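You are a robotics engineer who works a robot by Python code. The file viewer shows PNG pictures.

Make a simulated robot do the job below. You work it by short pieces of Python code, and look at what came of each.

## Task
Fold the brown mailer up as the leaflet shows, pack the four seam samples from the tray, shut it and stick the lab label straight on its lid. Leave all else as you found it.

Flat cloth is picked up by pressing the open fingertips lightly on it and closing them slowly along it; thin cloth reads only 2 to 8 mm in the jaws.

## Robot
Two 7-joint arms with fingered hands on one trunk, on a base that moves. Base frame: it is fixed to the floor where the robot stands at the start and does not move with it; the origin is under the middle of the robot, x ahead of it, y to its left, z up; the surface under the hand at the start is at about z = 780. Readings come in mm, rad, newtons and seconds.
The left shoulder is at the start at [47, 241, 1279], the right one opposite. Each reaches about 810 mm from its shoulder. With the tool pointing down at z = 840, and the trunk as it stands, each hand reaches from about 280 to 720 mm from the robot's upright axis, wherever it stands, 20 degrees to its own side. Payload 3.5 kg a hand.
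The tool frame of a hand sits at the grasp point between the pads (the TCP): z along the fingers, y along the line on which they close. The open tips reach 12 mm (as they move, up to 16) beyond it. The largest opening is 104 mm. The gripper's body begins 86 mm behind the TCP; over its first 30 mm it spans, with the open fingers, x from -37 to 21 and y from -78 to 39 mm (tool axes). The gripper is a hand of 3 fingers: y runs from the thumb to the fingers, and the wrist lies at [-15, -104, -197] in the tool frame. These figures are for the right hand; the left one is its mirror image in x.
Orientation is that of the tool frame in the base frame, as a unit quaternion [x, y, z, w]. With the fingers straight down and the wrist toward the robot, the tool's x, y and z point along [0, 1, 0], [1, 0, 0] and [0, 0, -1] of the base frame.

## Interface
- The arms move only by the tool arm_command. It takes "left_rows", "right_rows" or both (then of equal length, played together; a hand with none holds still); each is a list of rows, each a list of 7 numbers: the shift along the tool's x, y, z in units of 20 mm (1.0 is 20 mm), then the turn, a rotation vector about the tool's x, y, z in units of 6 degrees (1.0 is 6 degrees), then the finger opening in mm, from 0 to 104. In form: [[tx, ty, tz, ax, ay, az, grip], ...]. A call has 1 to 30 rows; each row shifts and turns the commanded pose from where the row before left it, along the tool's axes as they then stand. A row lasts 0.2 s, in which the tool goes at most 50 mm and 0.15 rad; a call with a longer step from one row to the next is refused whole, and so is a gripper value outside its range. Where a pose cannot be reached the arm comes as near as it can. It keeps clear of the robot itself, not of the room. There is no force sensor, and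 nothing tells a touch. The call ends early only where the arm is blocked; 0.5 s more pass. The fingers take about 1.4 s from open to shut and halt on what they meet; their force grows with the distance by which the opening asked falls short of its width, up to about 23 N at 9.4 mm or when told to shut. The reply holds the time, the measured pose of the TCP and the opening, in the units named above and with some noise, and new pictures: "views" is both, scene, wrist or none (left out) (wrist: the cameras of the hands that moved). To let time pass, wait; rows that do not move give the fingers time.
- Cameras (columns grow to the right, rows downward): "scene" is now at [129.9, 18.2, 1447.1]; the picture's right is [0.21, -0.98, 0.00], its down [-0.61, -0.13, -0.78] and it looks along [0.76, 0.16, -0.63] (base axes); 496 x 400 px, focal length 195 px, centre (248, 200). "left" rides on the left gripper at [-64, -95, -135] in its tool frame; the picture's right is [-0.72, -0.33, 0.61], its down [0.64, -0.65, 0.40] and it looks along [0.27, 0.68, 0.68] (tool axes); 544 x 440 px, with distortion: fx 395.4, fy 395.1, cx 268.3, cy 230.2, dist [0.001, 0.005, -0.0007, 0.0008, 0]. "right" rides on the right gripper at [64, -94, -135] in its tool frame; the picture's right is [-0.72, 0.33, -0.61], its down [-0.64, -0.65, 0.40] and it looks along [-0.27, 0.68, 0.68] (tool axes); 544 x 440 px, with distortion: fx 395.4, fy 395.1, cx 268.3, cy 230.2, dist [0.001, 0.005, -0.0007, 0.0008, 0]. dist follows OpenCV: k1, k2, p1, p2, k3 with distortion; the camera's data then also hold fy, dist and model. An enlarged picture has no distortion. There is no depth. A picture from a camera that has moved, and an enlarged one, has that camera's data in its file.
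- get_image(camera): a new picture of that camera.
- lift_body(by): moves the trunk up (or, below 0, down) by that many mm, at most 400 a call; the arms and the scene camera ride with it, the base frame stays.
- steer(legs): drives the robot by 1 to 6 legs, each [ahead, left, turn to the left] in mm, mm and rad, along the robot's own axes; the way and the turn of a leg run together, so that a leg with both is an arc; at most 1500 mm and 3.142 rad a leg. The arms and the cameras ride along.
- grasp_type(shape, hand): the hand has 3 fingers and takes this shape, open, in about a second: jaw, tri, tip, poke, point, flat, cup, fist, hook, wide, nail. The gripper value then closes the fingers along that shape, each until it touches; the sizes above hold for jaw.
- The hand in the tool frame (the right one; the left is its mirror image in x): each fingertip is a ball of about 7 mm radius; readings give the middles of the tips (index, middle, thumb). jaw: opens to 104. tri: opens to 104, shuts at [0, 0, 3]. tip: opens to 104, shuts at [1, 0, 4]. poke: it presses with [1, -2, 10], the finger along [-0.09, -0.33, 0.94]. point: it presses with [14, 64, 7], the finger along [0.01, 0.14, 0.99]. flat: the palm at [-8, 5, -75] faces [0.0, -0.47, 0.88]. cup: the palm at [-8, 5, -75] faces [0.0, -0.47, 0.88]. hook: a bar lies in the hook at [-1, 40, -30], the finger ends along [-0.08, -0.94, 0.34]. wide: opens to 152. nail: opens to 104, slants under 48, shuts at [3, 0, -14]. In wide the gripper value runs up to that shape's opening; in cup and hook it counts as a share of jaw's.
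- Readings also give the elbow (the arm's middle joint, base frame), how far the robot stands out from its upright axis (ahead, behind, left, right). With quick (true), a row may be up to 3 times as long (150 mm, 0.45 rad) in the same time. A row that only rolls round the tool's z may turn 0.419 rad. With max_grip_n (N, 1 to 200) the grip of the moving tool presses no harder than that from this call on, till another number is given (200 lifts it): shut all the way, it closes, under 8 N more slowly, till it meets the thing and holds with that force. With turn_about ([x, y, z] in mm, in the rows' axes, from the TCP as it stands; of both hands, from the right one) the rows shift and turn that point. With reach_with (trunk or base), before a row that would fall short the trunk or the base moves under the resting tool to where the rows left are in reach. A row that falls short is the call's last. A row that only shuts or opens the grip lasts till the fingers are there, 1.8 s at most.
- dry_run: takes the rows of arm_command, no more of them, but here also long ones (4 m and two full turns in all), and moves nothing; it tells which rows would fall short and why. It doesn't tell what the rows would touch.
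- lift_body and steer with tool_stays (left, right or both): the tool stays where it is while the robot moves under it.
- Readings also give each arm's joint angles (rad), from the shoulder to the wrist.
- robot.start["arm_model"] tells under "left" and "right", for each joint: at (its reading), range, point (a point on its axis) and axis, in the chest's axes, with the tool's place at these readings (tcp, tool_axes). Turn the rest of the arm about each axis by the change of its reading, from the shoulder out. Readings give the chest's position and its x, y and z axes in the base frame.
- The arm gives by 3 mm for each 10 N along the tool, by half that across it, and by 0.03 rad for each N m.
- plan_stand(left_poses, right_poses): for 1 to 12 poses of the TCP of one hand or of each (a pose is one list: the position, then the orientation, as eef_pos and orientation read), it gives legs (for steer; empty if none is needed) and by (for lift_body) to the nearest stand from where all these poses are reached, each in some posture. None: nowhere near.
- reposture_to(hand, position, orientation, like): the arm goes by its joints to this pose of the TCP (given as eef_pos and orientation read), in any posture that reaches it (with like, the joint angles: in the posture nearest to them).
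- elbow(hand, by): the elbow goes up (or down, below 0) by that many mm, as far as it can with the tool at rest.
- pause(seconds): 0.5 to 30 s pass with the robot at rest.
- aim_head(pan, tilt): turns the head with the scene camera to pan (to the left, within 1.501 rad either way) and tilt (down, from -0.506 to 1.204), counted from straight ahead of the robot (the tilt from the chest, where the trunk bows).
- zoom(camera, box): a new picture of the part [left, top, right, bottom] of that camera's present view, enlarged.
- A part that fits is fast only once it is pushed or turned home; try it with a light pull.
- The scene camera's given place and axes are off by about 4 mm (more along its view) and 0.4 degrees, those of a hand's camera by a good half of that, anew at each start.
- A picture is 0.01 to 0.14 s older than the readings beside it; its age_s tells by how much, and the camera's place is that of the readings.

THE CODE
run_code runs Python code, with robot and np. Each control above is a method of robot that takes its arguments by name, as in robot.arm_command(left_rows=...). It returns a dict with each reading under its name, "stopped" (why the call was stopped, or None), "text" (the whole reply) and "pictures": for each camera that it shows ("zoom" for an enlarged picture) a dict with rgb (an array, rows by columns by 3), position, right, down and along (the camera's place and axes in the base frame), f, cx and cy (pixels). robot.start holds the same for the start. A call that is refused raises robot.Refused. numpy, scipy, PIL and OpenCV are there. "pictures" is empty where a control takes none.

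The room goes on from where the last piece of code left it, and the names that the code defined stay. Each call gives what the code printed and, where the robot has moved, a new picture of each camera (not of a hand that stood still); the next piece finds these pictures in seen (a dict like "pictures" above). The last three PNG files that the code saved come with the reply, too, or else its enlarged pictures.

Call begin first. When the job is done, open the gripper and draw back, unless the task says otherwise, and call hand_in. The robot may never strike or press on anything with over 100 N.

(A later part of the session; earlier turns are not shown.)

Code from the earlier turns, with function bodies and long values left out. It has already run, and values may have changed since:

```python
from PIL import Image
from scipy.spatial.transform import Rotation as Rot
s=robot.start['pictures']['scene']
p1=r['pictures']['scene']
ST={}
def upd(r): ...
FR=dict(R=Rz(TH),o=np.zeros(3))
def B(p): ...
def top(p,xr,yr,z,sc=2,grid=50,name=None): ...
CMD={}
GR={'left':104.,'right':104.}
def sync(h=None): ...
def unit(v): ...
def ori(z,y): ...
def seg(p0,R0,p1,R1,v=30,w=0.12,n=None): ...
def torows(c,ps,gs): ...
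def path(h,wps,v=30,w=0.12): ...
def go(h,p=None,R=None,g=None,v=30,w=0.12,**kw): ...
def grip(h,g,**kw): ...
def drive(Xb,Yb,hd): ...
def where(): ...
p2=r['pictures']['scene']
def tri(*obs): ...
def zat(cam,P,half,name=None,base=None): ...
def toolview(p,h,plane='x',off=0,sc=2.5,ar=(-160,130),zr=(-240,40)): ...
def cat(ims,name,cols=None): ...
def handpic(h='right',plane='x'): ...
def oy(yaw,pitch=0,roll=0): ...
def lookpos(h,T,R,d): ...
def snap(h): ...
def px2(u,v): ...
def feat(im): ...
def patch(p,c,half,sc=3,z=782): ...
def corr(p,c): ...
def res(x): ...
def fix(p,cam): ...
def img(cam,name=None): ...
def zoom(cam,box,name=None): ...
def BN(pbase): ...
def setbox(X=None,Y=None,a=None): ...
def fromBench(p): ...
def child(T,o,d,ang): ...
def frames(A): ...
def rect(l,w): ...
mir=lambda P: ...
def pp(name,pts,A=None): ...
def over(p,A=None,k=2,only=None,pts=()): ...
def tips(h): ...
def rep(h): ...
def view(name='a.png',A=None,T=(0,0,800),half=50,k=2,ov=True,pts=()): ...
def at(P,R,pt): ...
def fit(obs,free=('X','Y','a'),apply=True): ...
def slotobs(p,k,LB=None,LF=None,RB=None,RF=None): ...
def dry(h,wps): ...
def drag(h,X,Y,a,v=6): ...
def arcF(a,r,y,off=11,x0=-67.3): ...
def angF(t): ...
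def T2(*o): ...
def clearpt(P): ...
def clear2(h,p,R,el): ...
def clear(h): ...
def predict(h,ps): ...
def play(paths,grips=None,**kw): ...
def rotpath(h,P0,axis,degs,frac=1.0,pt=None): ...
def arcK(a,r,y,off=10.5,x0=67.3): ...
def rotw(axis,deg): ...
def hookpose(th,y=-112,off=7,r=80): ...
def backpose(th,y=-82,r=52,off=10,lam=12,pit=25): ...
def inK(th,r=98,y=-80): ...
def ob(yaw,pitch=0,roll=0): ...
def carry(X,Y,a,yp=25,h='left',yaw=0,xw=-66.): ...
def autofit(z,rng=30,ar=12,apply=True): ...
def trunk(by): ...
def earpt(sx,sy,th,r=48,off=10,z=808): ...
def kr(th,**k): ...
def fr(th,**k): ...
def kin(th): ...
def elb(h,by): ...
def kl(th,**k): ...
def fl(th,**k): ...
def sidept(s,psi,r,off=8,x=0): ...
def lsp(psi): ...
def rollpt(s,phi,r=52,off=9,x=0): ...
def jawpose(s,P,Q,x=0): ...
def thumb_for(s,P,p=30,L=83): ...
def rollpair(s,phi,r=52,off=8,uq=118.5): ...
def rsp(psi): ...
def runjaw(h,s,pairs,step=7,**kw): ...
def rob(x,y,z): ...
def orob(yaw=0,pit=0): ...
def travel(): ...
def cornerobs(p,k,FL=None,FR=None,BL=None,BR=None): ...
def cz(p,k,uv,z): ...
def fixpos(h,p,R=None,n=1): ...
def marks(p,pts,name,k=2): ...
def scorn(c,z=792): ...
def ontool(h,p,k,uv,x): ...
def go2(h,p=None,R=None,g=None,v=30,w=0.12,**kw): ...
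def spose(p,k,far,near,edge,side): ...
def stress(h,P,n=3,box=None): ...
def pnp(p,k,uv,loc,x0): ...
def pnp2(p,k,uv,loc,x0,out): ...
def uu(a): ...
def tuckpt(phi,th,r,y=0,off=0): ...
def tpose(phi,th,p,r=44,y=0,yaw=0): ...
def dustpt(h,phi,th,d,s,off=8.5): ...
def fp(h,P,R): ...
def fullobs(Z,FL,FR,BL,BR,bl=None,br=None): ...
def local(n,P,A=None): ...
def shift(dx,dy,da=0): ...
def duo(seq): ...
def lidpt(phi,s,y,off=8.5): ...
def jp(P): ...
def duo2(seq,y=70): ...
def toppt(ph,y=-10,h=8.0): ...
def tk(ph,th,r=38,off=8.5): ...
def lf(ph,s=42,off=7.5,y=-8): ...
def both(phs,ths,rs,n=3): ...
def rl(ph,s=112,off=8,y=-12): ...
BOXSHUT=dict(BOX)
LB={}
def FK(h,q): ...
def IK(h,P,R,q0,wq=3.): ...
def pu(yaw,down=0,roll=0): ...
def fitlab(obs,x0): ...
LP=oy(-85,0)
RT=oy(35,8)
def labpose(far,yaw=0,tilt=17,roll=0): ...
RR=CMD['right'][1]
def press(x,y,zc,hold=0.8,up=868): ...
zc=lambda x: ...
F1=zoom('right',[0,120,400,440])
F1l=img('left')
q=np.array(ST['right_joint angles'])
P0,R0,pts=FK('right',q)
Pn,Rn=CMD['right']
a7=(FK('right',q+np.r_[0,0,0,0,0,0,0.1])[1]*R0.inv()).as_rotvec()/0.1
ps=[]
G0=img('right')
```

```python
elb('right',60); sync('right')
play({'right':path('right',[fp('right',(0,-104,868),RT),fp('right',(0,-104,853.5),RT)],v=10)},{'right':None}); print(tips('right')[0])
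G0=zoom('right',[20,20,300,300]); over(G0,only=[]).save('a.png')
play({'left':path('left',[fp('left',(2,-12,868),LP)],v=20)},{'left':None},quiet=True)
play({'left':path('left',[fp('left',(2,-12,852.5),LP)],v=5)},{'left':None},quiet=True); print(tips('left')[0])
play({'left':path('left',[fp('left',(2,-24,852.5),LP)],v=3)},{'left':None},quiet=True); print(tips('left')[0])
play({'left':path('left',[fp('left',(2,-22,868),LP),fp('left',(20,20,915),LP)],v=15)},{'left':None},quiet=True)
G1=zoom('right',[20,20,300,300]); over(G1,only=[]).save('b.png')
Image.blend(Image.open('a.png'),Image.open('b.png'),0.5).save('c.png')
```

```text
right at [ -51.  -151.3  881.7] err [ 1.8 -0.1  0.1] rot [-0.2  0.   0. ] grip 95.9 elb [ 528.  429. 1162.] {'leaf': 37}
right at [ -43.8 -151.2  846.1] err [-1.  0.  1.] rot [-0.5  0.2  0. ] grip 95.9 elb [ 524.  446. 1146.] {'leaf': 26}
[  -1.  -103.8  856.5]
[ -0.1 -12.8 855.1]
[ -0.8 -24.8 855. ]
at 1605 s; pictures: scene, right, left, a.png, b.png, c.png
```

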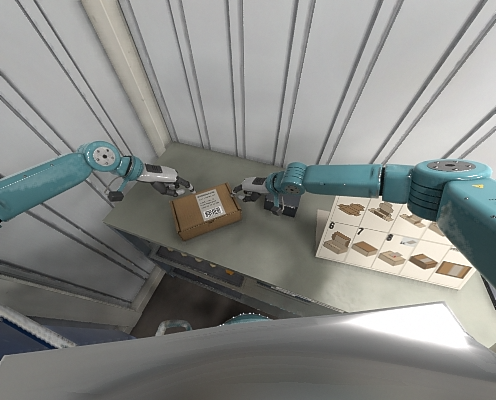

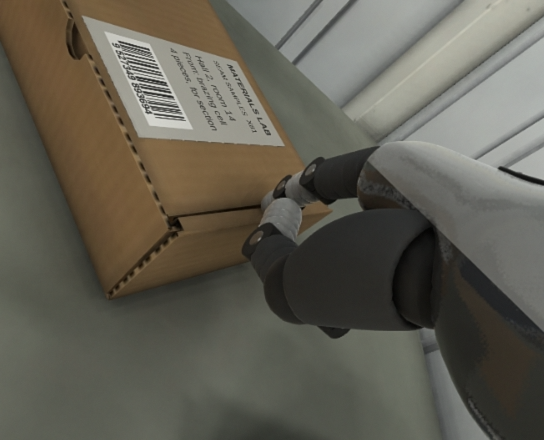

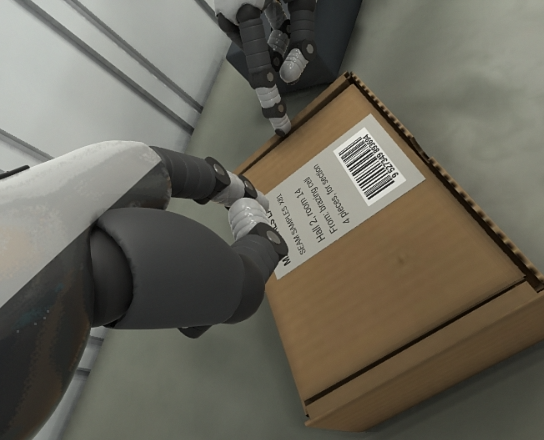

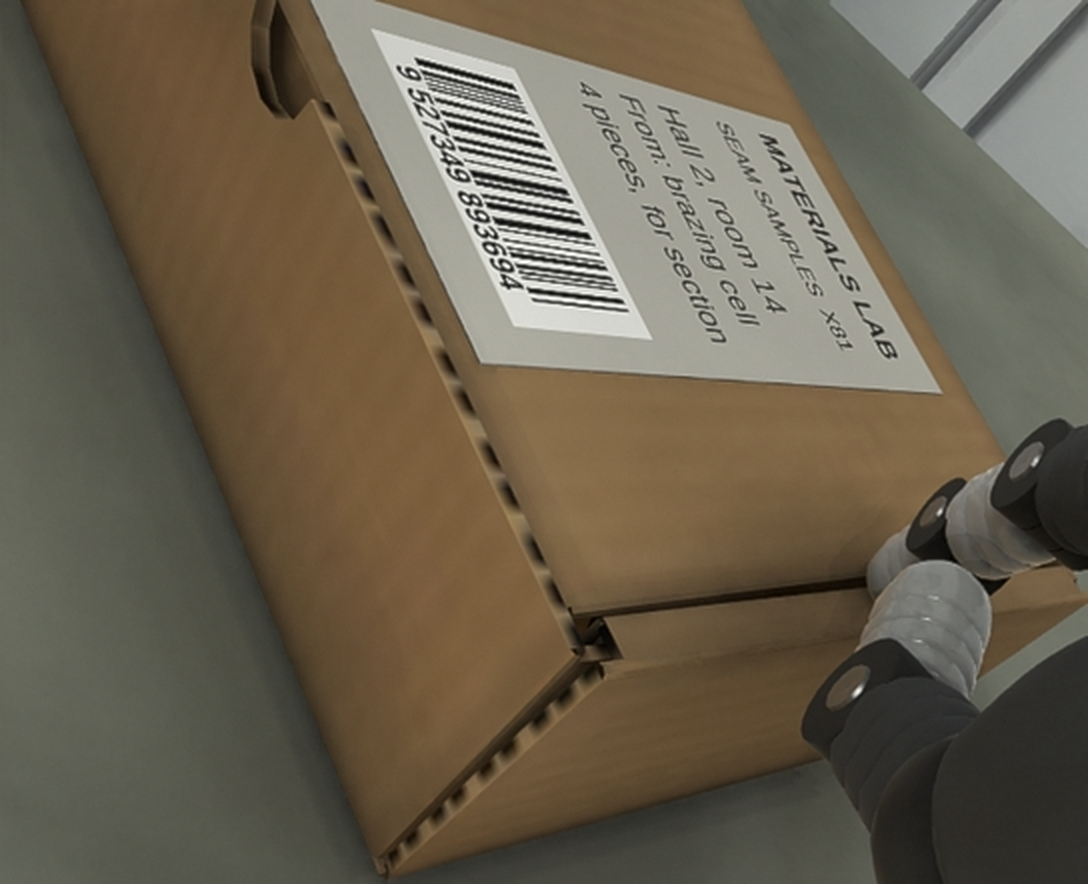

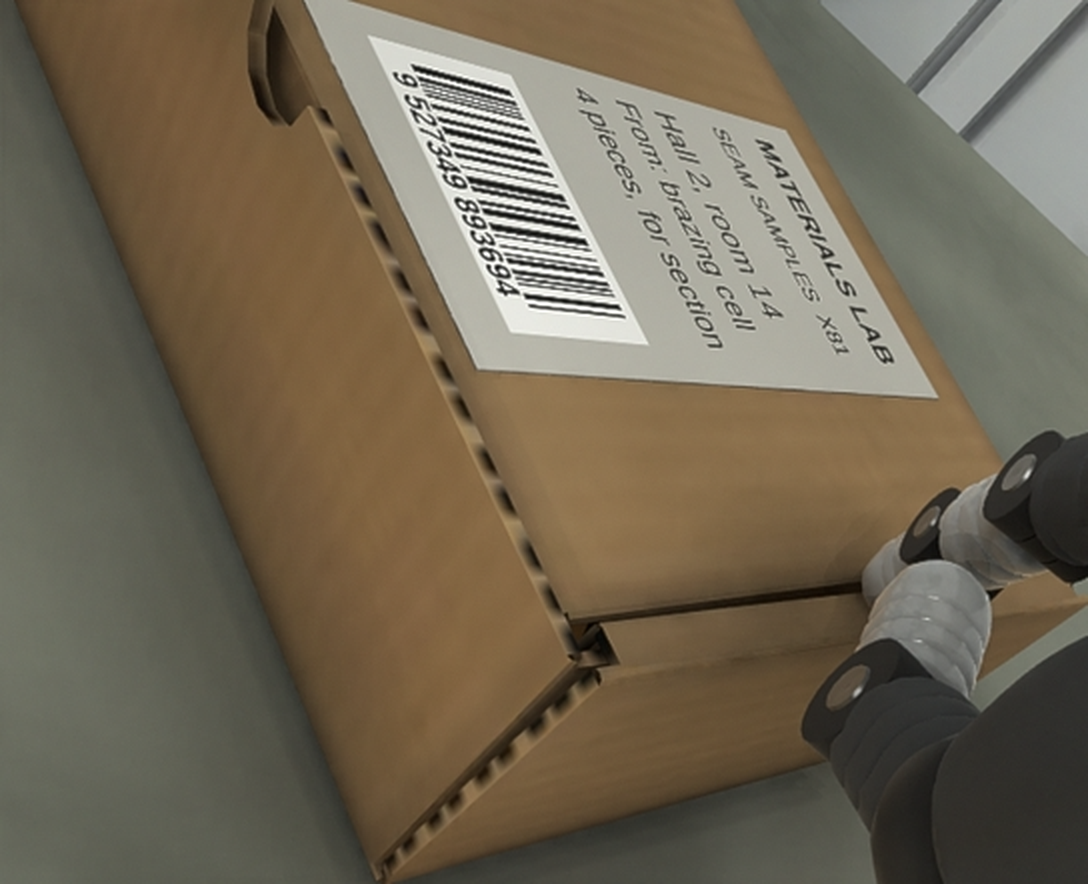

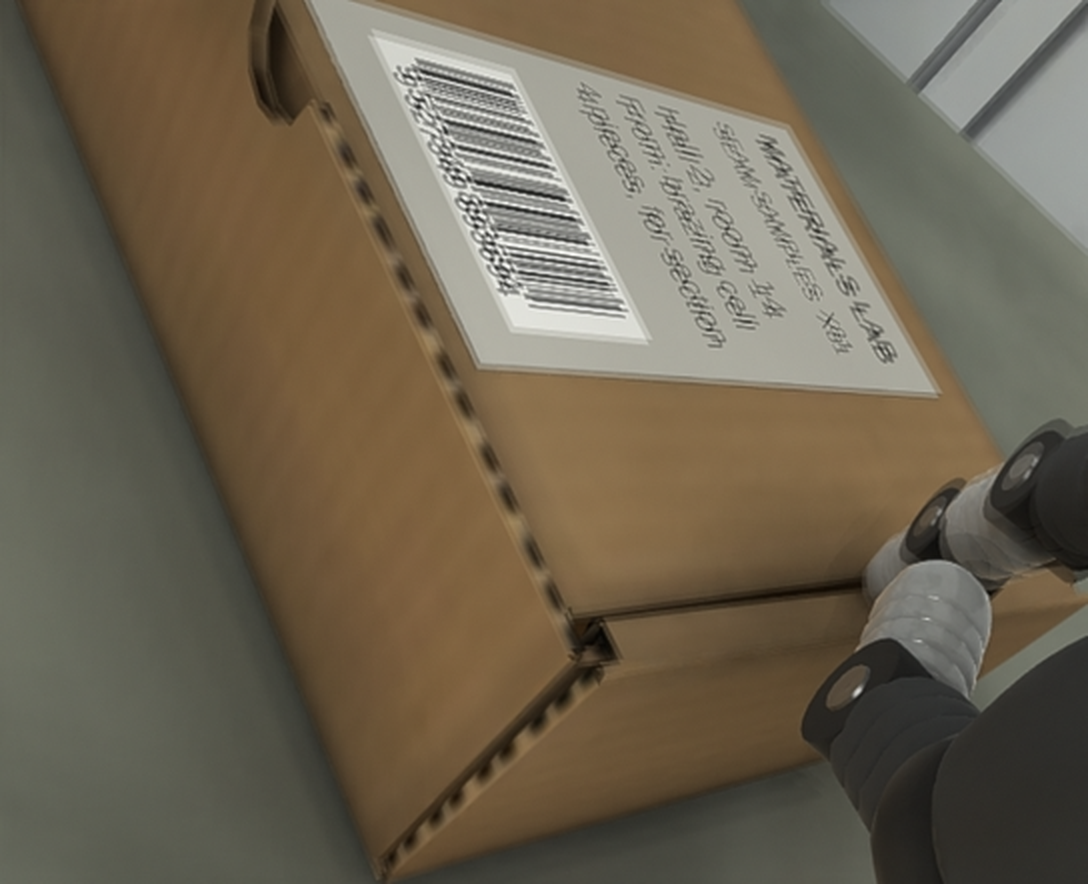

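```python
play({'right':path('right',[fp('right',(0,-104,875),RT)],v=8)},{'right':None})
play({'right':path('right',[fp('right',(-50,-100,975),RT)],v=25),'left':path('left',[fp('left',(10,100,975),LP)],v=25)},{'right':None,'left':None})
upd(robot.pause(seconds=10))
r=upd(robot.aim_head(pan=0.25,tilt=0.95))
Zf=view('a.png',T=(0,0,840),half=45,ov=False)
im=top(Zf,(-90,90),(-130,130),849.5,sc=4,grid=20,name='b.png')
G=img('right'); over(G,only=[]).save('c.png')
```

```text
right at [ -44.9 -151.7  865.9] err [-2.1 -0.5 -0.7] rot [-0.1  0.1  0. ] grip 0.0 elb [ 528.  439. 1157.] {'leaf': 31}
right at [ -95.2 -147.4  966.9] err [-2.4 -0.2  0.3] rot [-0.1  0.1  0.1] grip 0.0 elb [ 531.  384. 1199.] {}
left at [ 17.9 163.6 975.9] err [-1.   0.8  0.5] rot [0.2 0.  0.2] grip 0.0 elb [  64. 1174. 1205.] {}
at 1618 s; pictures: scene, right, left, a.png, b.png, c.png
```

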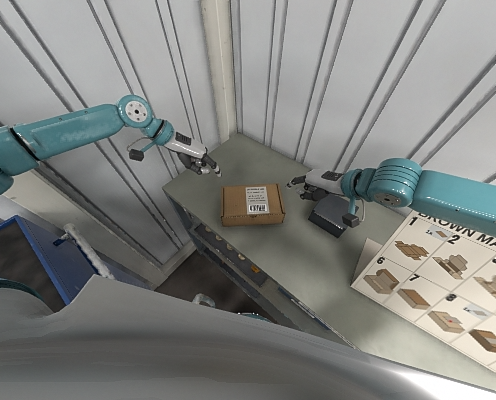

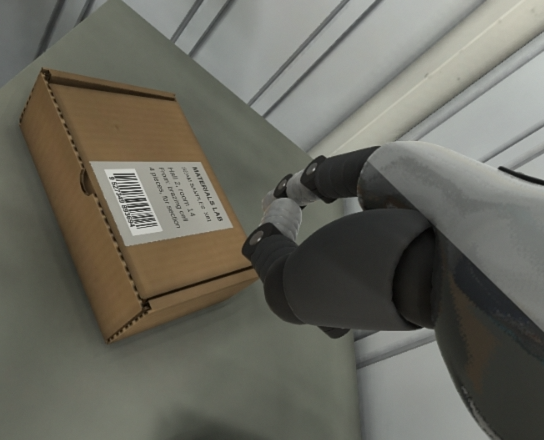

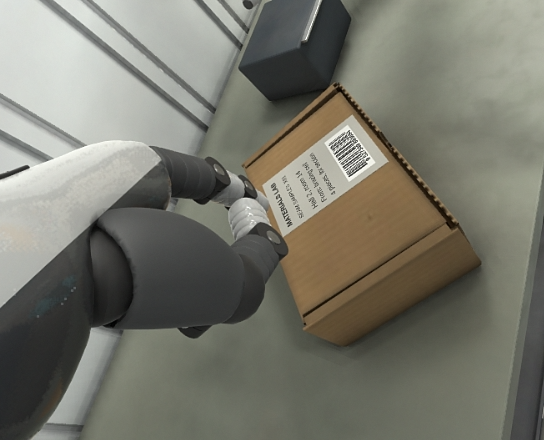

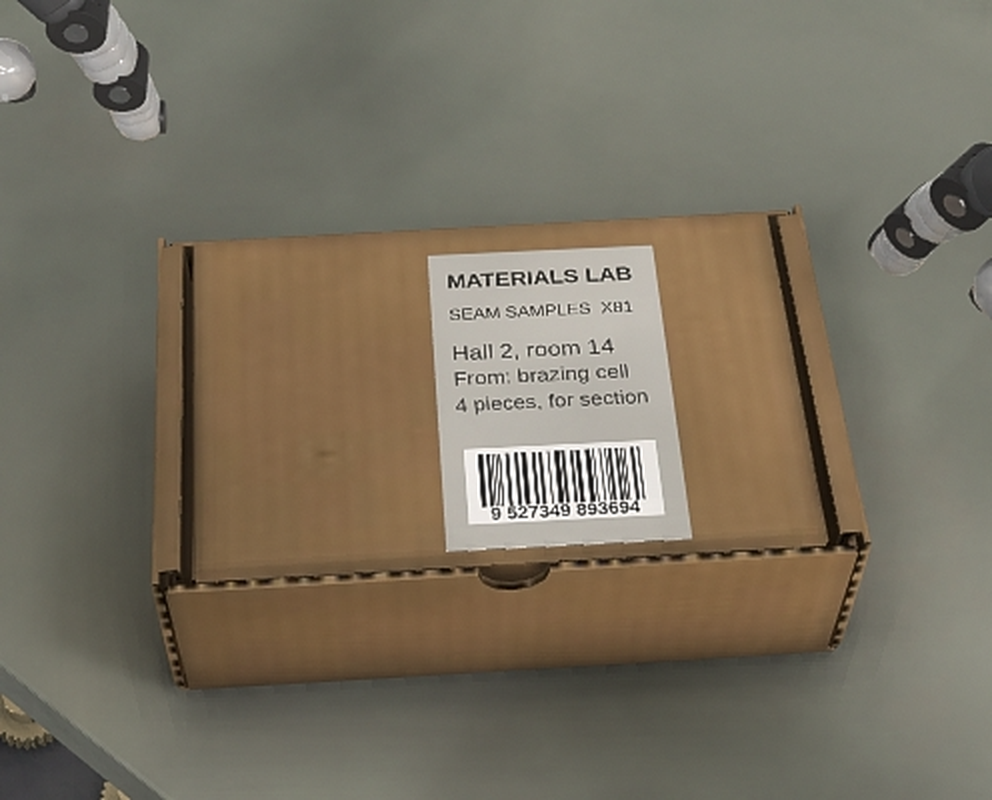

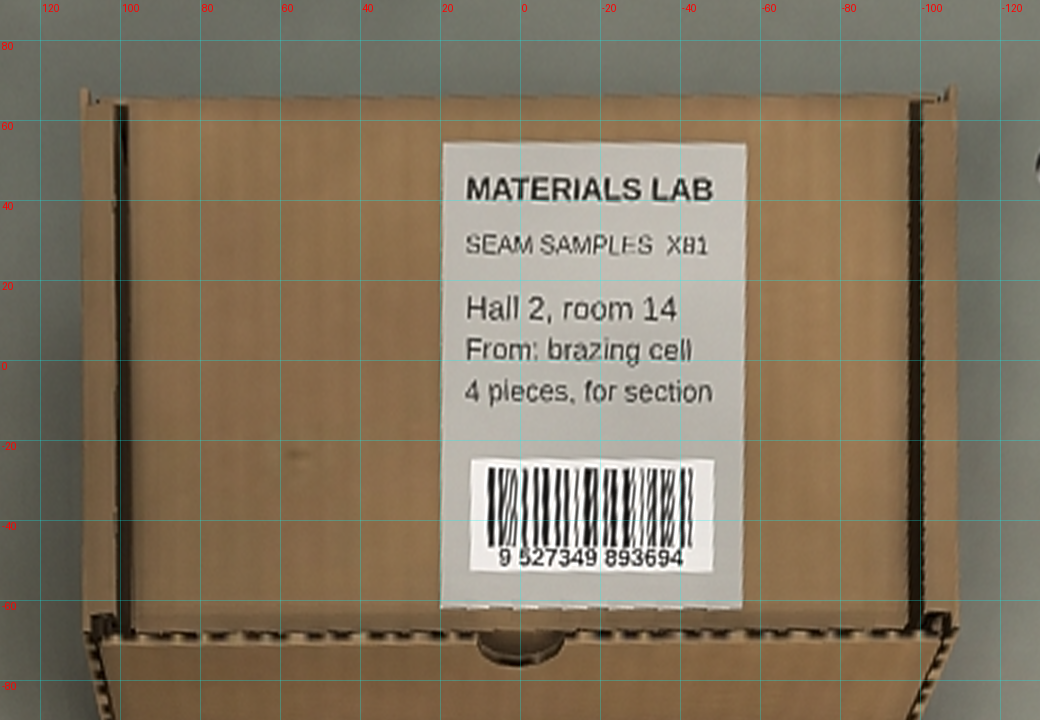

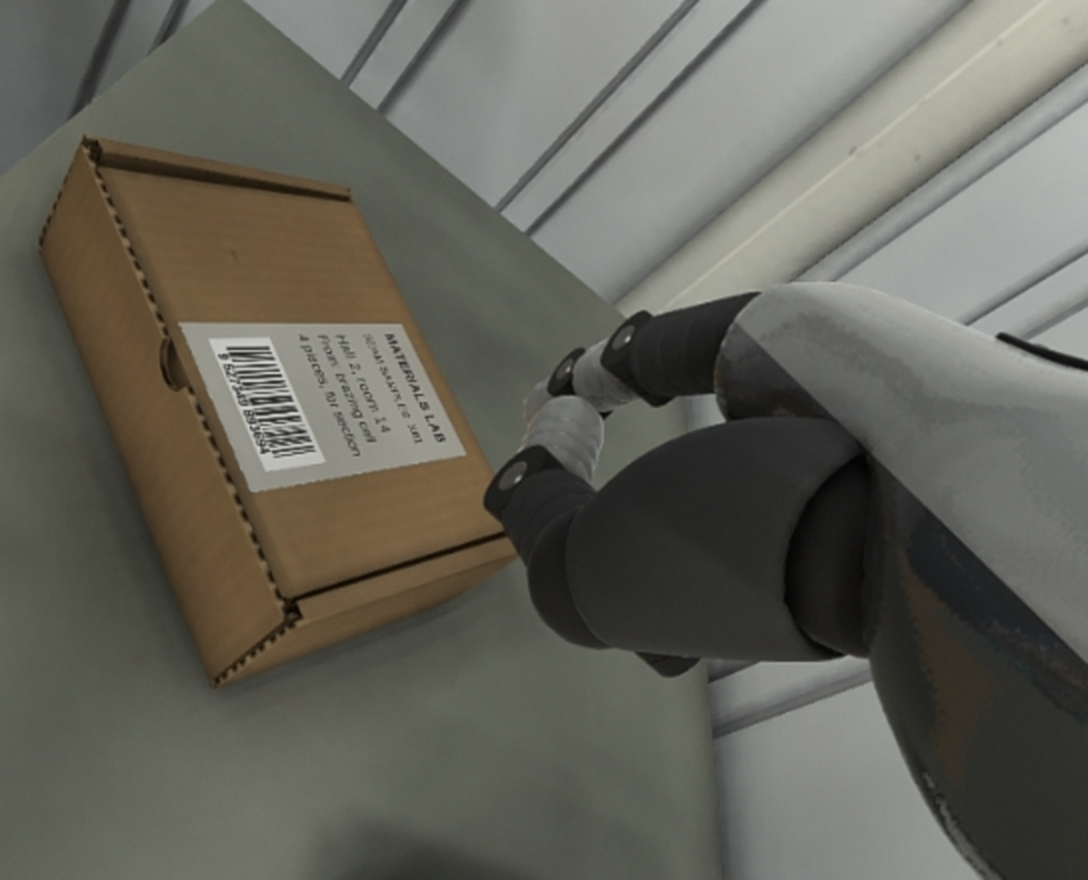

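```python
setbox(0,0,0)
for h in ('left','right'):
    upd(robot.grasp_type(shape='jaw',hand=h)); GR[h]=104; sync(h)
by=1395-ST['chest position'][2]
upd(robot.lift_body(by=float(by))); sync(); rep('left'); rep('right'); where()
travel()
print(BN(p2['position']),FR['R'].T@p2['along'],BN(p1['position']),FR['R'].T@p1['along'],BN(s['position']),FR['R'].T@s['along'])
over(p2,only=[]).save('a.png'); over(p1,only=[]).save('b.png'); over(robot.start['pictures']['scene'],only=[]).save('c.png')
```

```text
left at [ 412.6 1093.6 1095.8] err [0. 0. 0.] rot [0. 0. 0.] grip 103.9 elb [  68. 1145. 1269.] {}
right at [ 545.   793.1 1085.5] err [0. 0. 0.] rot [0. 0. 0.] grip 96.0 elb [ 492.  385. 1253.] {}
robot (bench) [ 98.1 645.6   0. ] 26.06681584566114 chest [486.6, 440.9, 1394.9]
left at [ 338.2 1019.5 1126. ] err [-0.2  0.2  1. ] rot [-0.3 -0.1 -0.2] grip 103.9 elb [   7. 1146. 1260.] {}
right at [ 526.1  632.4 1124. ] err [-1.2 -0.6 -1. ] rot [ 0.1  0.1 -0. ] grip 96.0 elb [ 463.  283. 1277.] {}
[  99.   575.3 1566.9] [ 0.1  0.7 -0.7] [  47.   106.2 1432.7] [ 0.1  0.7 -0.8] [  90.3   95.1 1447.1] [ 0.5  0.6 -0.6]
at 1625 s; pictures: scene, right, left, a.png, b.png, c.png
```

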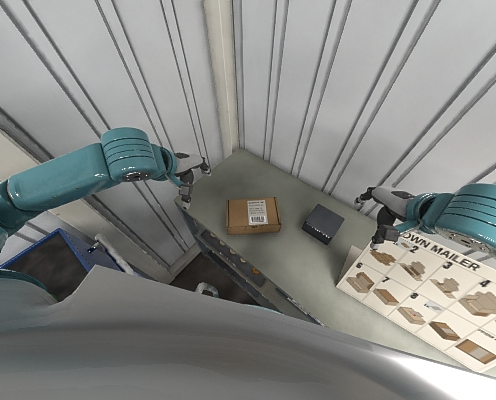

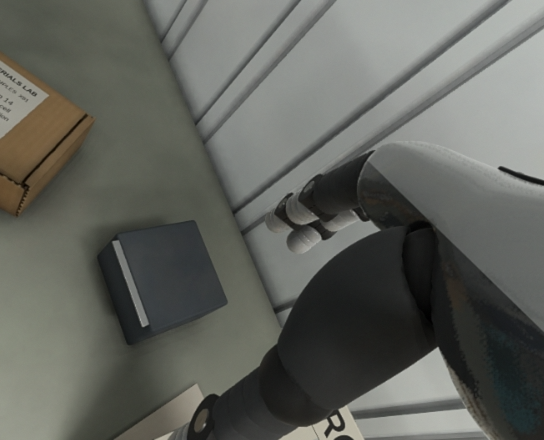

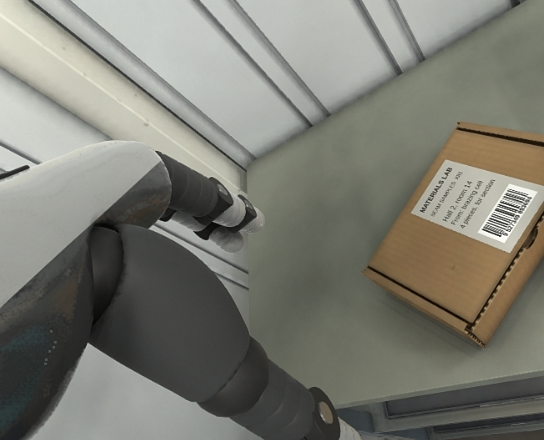

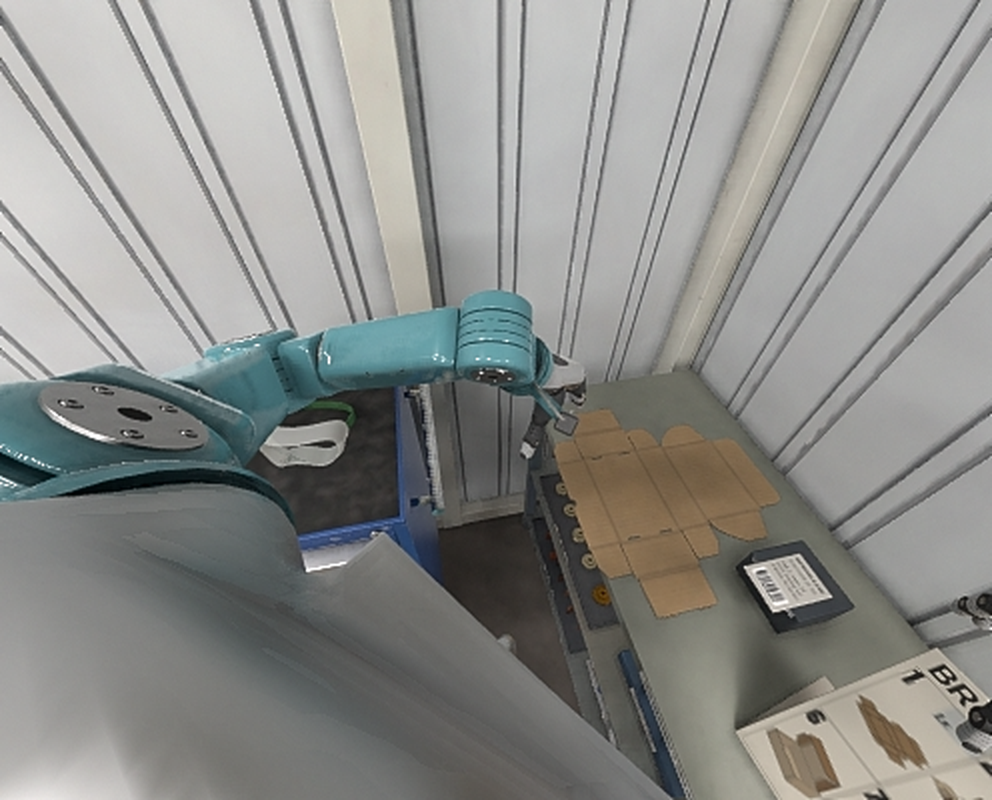

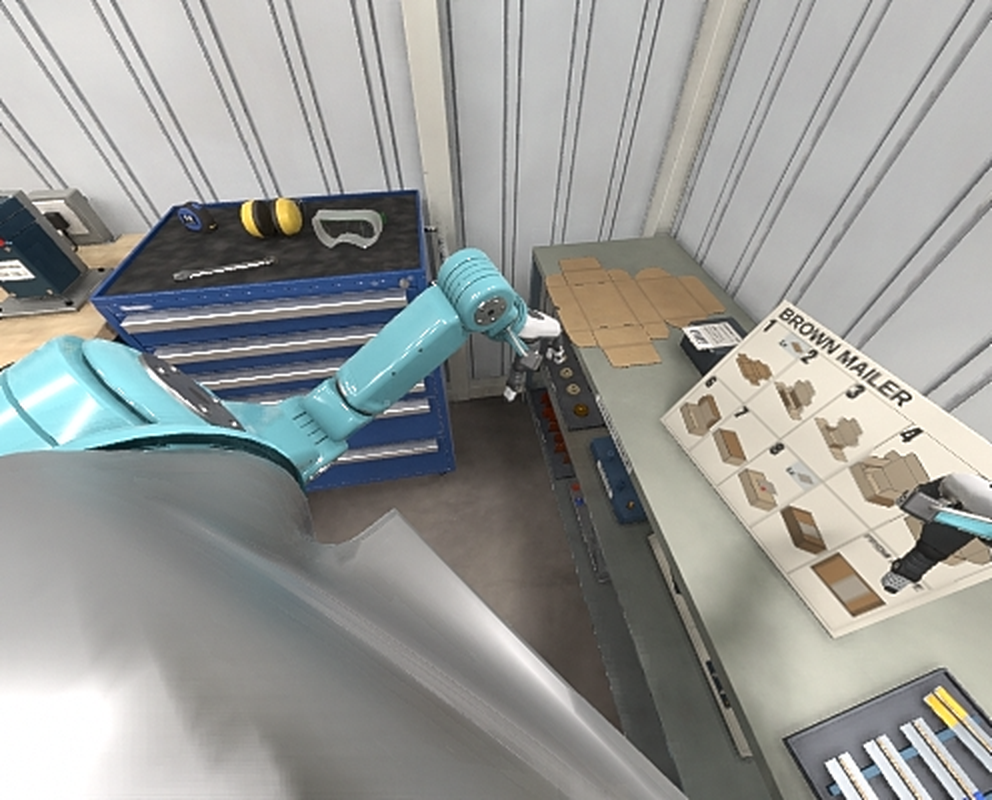

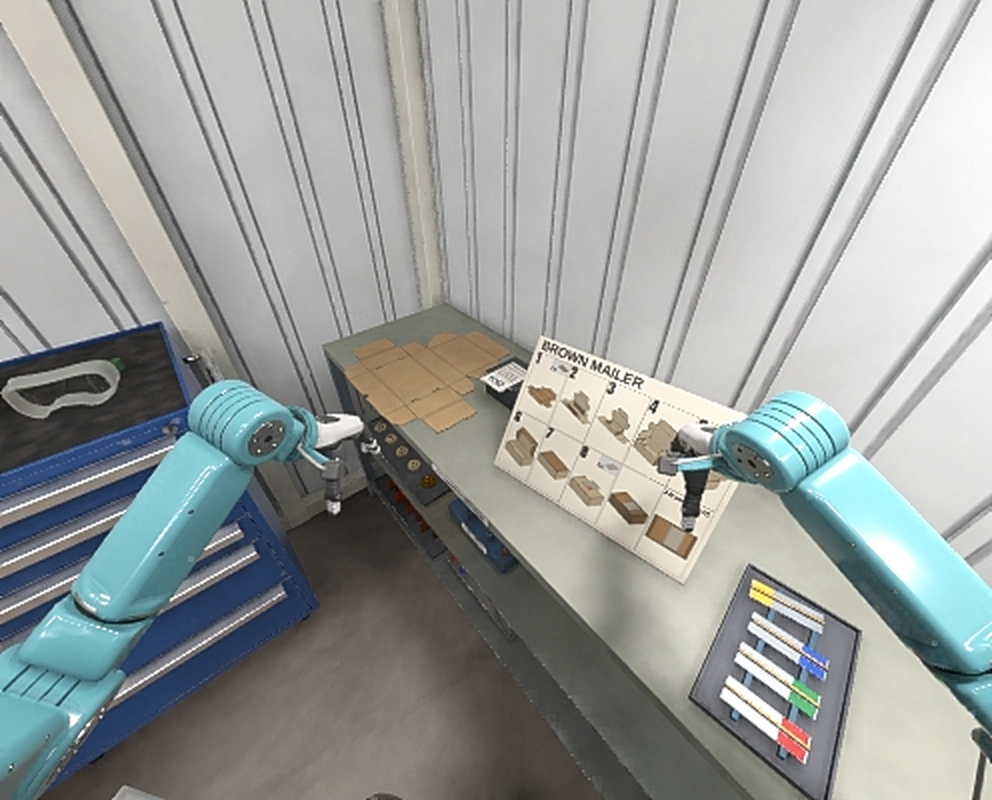

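```python
drive(75,560,25.5); drive(75,560,2); drive(68,60,2)
r=upd(robot.aim_head(pan=1.40,tilt=0.8))
Q1=img('scene'); over(Q1,only=[]).save('a.png')
a=top(p1,(-560,60),(880,1400),965,sc=1.2,grid=50,name='t_a.png'); b=top(Q1,(-560,60),(880,1400),965,sc=1.2,grid=50,name='t_b.png')
A_,B_=Image.open('t_a.png'),Image.open('t_b.png'); C_=Image.new('RGB',(A_.width*2,A_.height)); C_.paste(A_,(0,0)); C_.paste(B_,(A_.width,0)); C_.save('b.png')
r=upd(robot.aim_head(pan=0.2,tilt=0.9))
Q2=img('scene'); over(Q2,only=[]).save('c.png')
```

```text
robot (bench) [ 74.7 556.6   0. ] 26.124111625174223 chest [415.8, 387.0, 1393.9]
robot (bench) [ 77.8 560.2   0. ] 1.830701111627316 chest [416.6, 385.7, 1393.7]
robot (bench) [61.6 59.3  0. ] 0.913968639417998 chest [94.3, -0.5, 1393.6]
at 1640 s; pictures: scene, right, left, t_b.png, b.png, c.png
```

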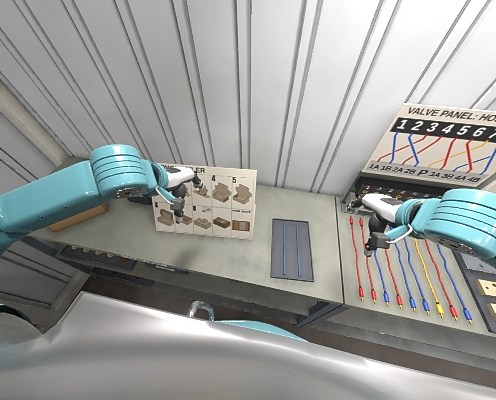

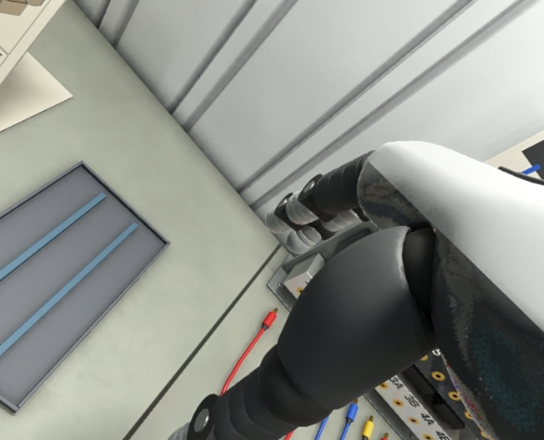

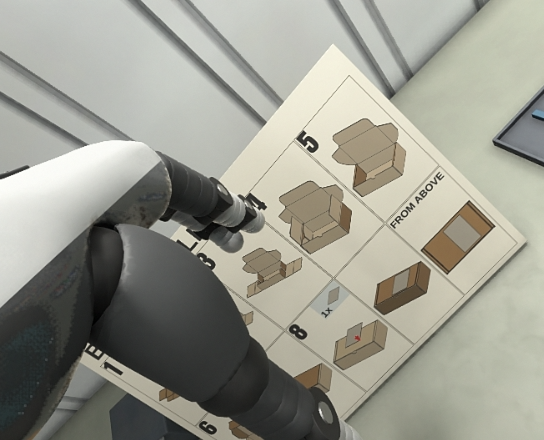

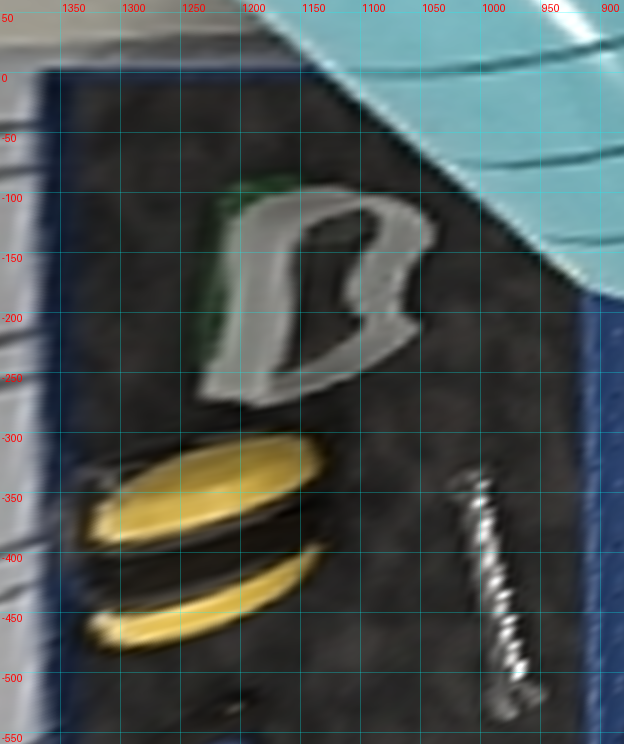

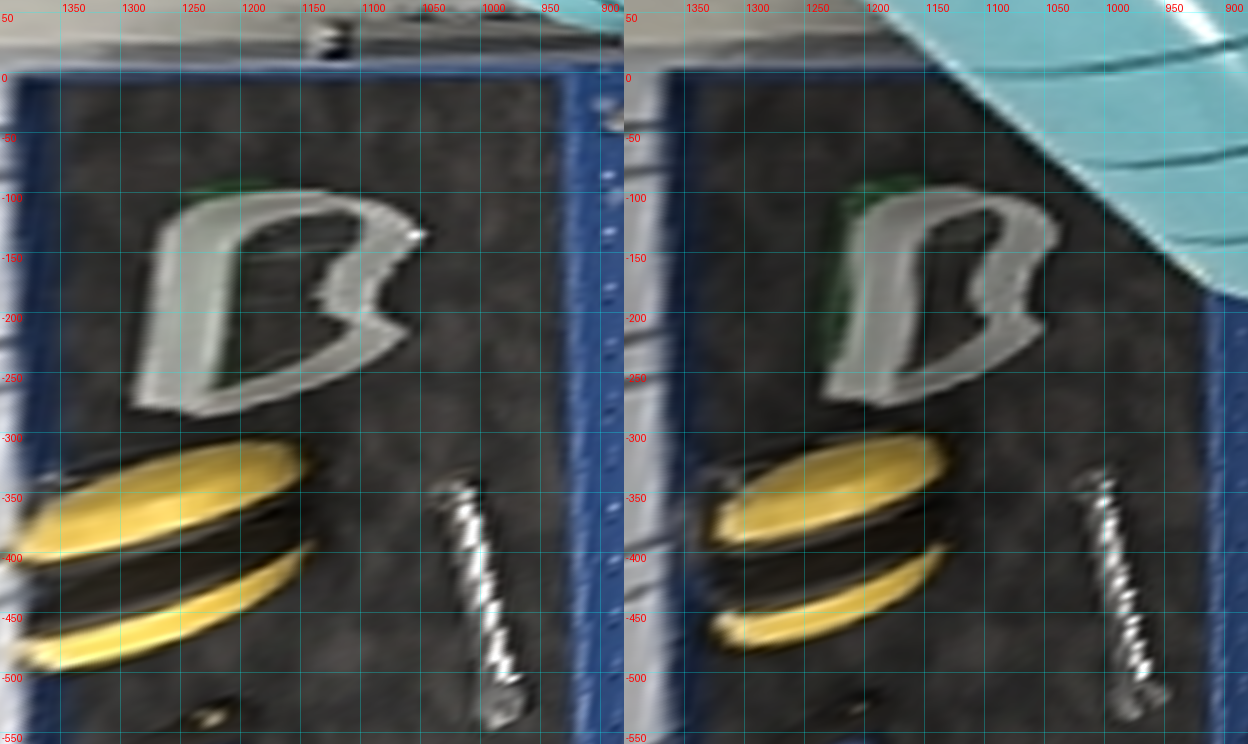

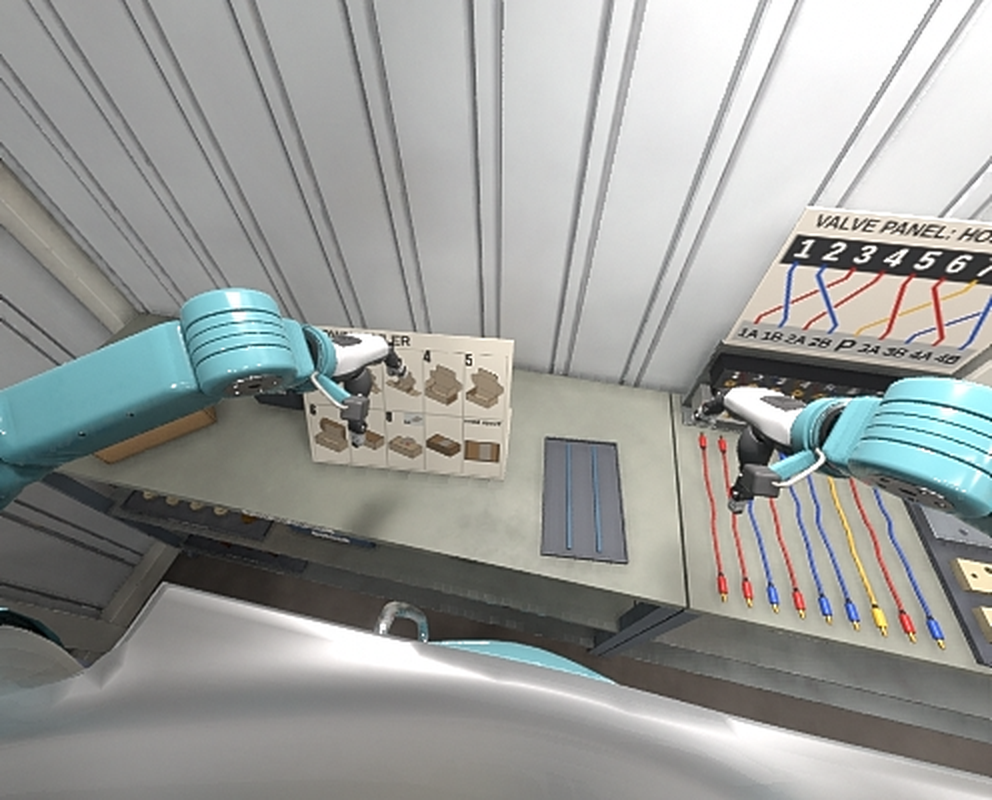

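```python
S0_=robot.start['pictures']['scene']
for n,a,b,z in (('tray BL',(749,565),(545,437),788),('tray BR',(861,630),(616,443),788),('tray FL',(689,697),(541,555),788),('leaf L',(494,466),(313,461),780),('leaf R',(684,583),(502,479),780)):
    A_=cz(S0_,2,a,z); B_=cz(Q2,2,b,z); print(n,A_,B_,np.linalg.norm(A_-B_).round(1))
print('disp first',cz(p2,2,(737,566),855),cz(p2,2,(801,541),855),cz(p2,2,(854,606),855),'now',LB['dFL'],LB['dBL'],LB['dBR'])
r=upd(robot.aim_head(pan=0.95,tilt=0.7))
Q3=img('scene'); over(Q3,only=[]).save('a.png')
Q4=zat('scene',(512,964,830),36); over(Q4,only=[]).save('b.png')
```

```text
tray BL [661.4  88.  788. ] [656.9  77.4 788. ] 11.6
tray BR [687.5 -70.9 788. ] [674.8 -80.6 788. ] 16.0
tray FL [400.8  53.8 788. ] [396.6  48.3 788. ] 6.9
leaf L [463.4 559.7 780. ] [491.7 567.3 780. ] 29.3
leaf R [548.4 144.3 780. ] [537.4 152.  780. ] 13.4
disp first [576.8 763.9 855. ] [723.6 782.4 855. ] [729.1 666.  855. ] now [608.3 774.6 855.5] [715.5 775.6 855.1] [717.7 660.4 854.2]
at 1644 s; pictures: scene, a.png, b.png
```

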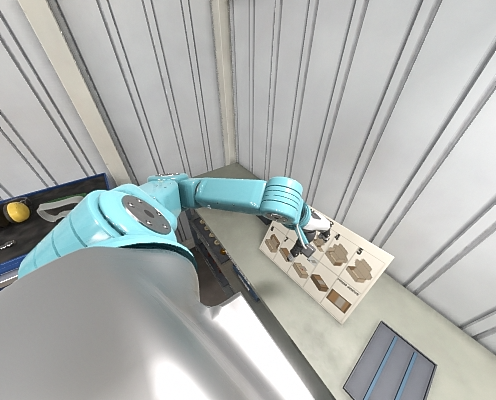

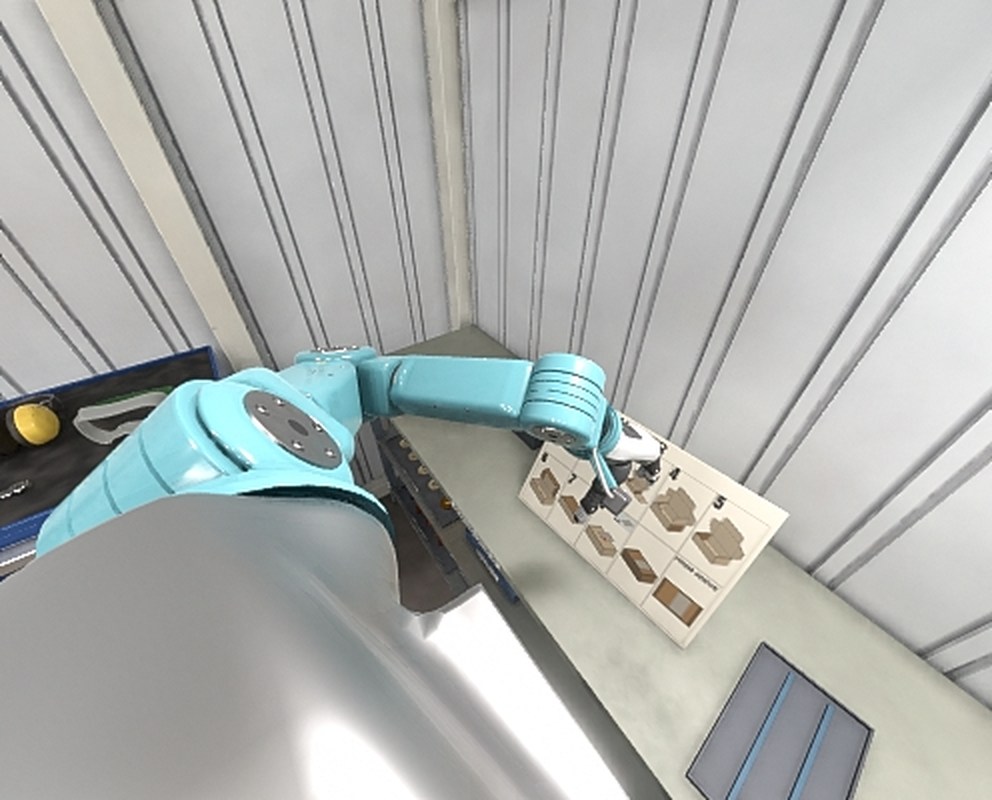

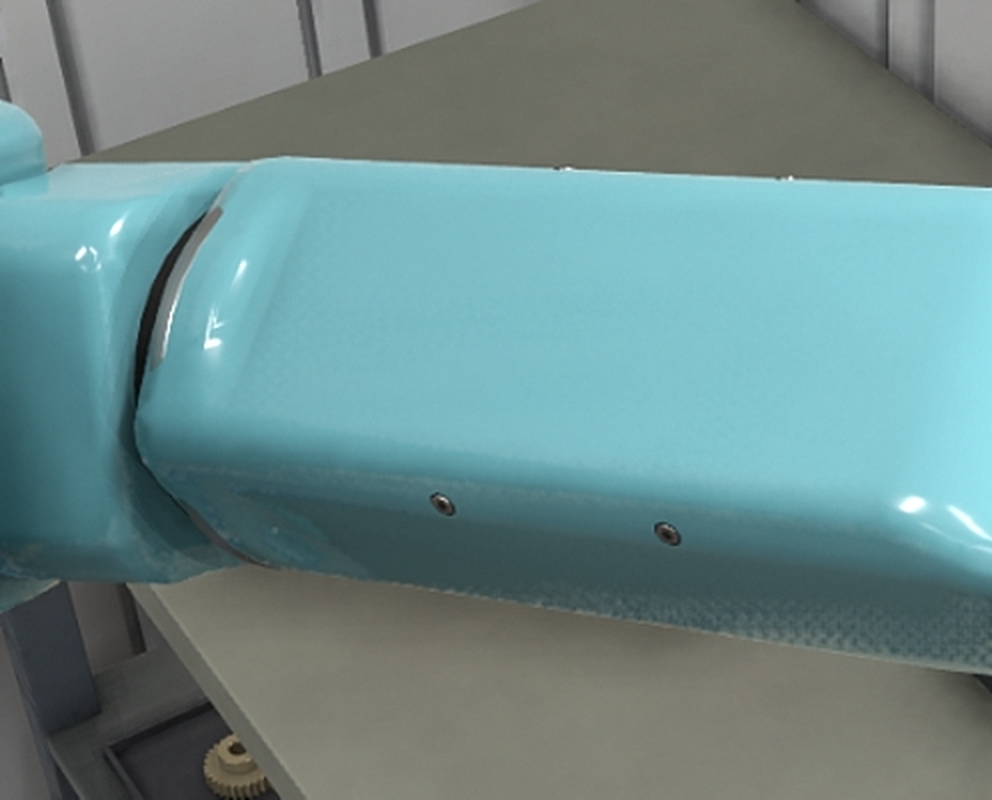

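```python
rep('left'); elb('left',-150)
Q4=zat('scene',(512,964,830),36); over(Q4,only=[]).save('b.png'); print(ST['left_grip_width'],ST['right_grip_width'])
```

```text
left at [ 439.8  298.8 1127. ] err [-0.1  0.3 -0.1] rot [0. 0. 0.] grip 103.9 elb [ 192.  554. 1261.] {}
left at [ 440.   298.9 1127.1] err [0.  0.4 0. ] rot [ 0.  -0.1 -0. ] grip 103.9 elb [ 165.  387. 1116.] {}
103.9 96.0
at 1648 s; pictures: scene, b.png
```

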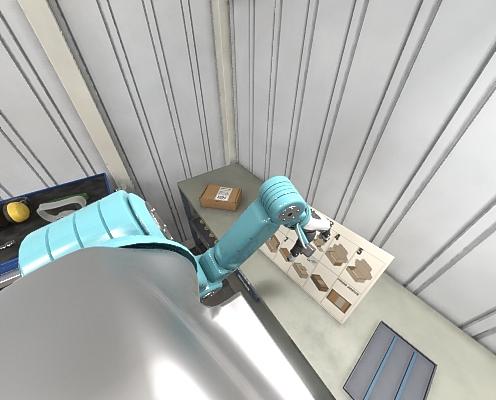

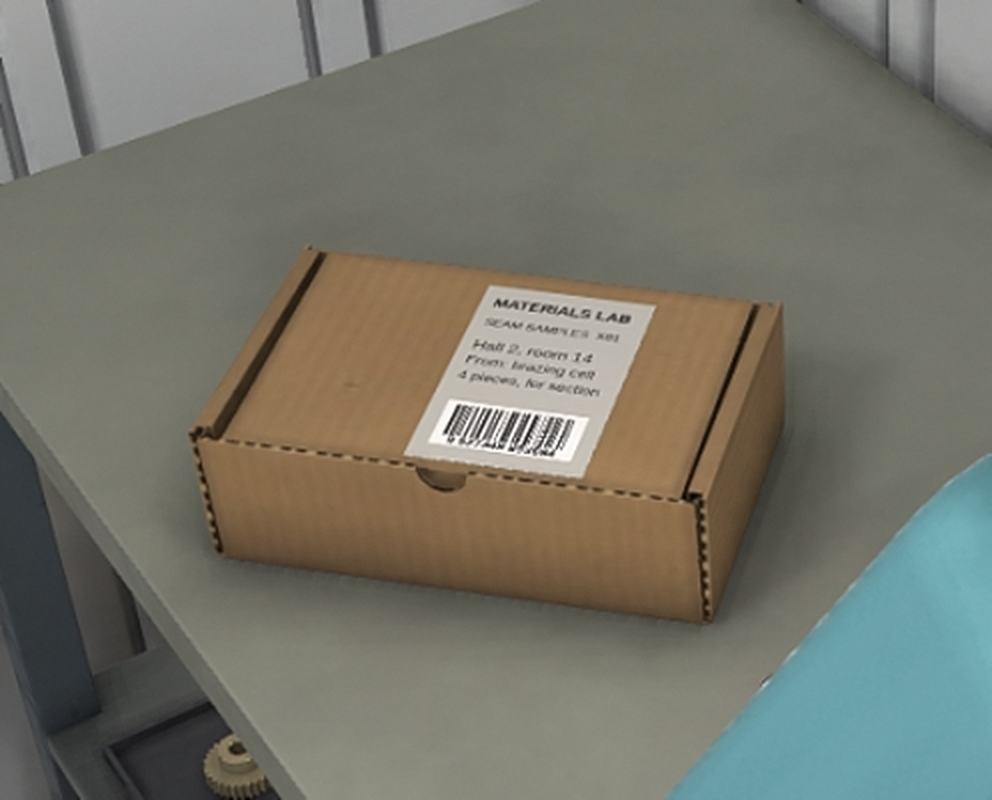

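Request:
hand_in()

```text
Handed in.
```

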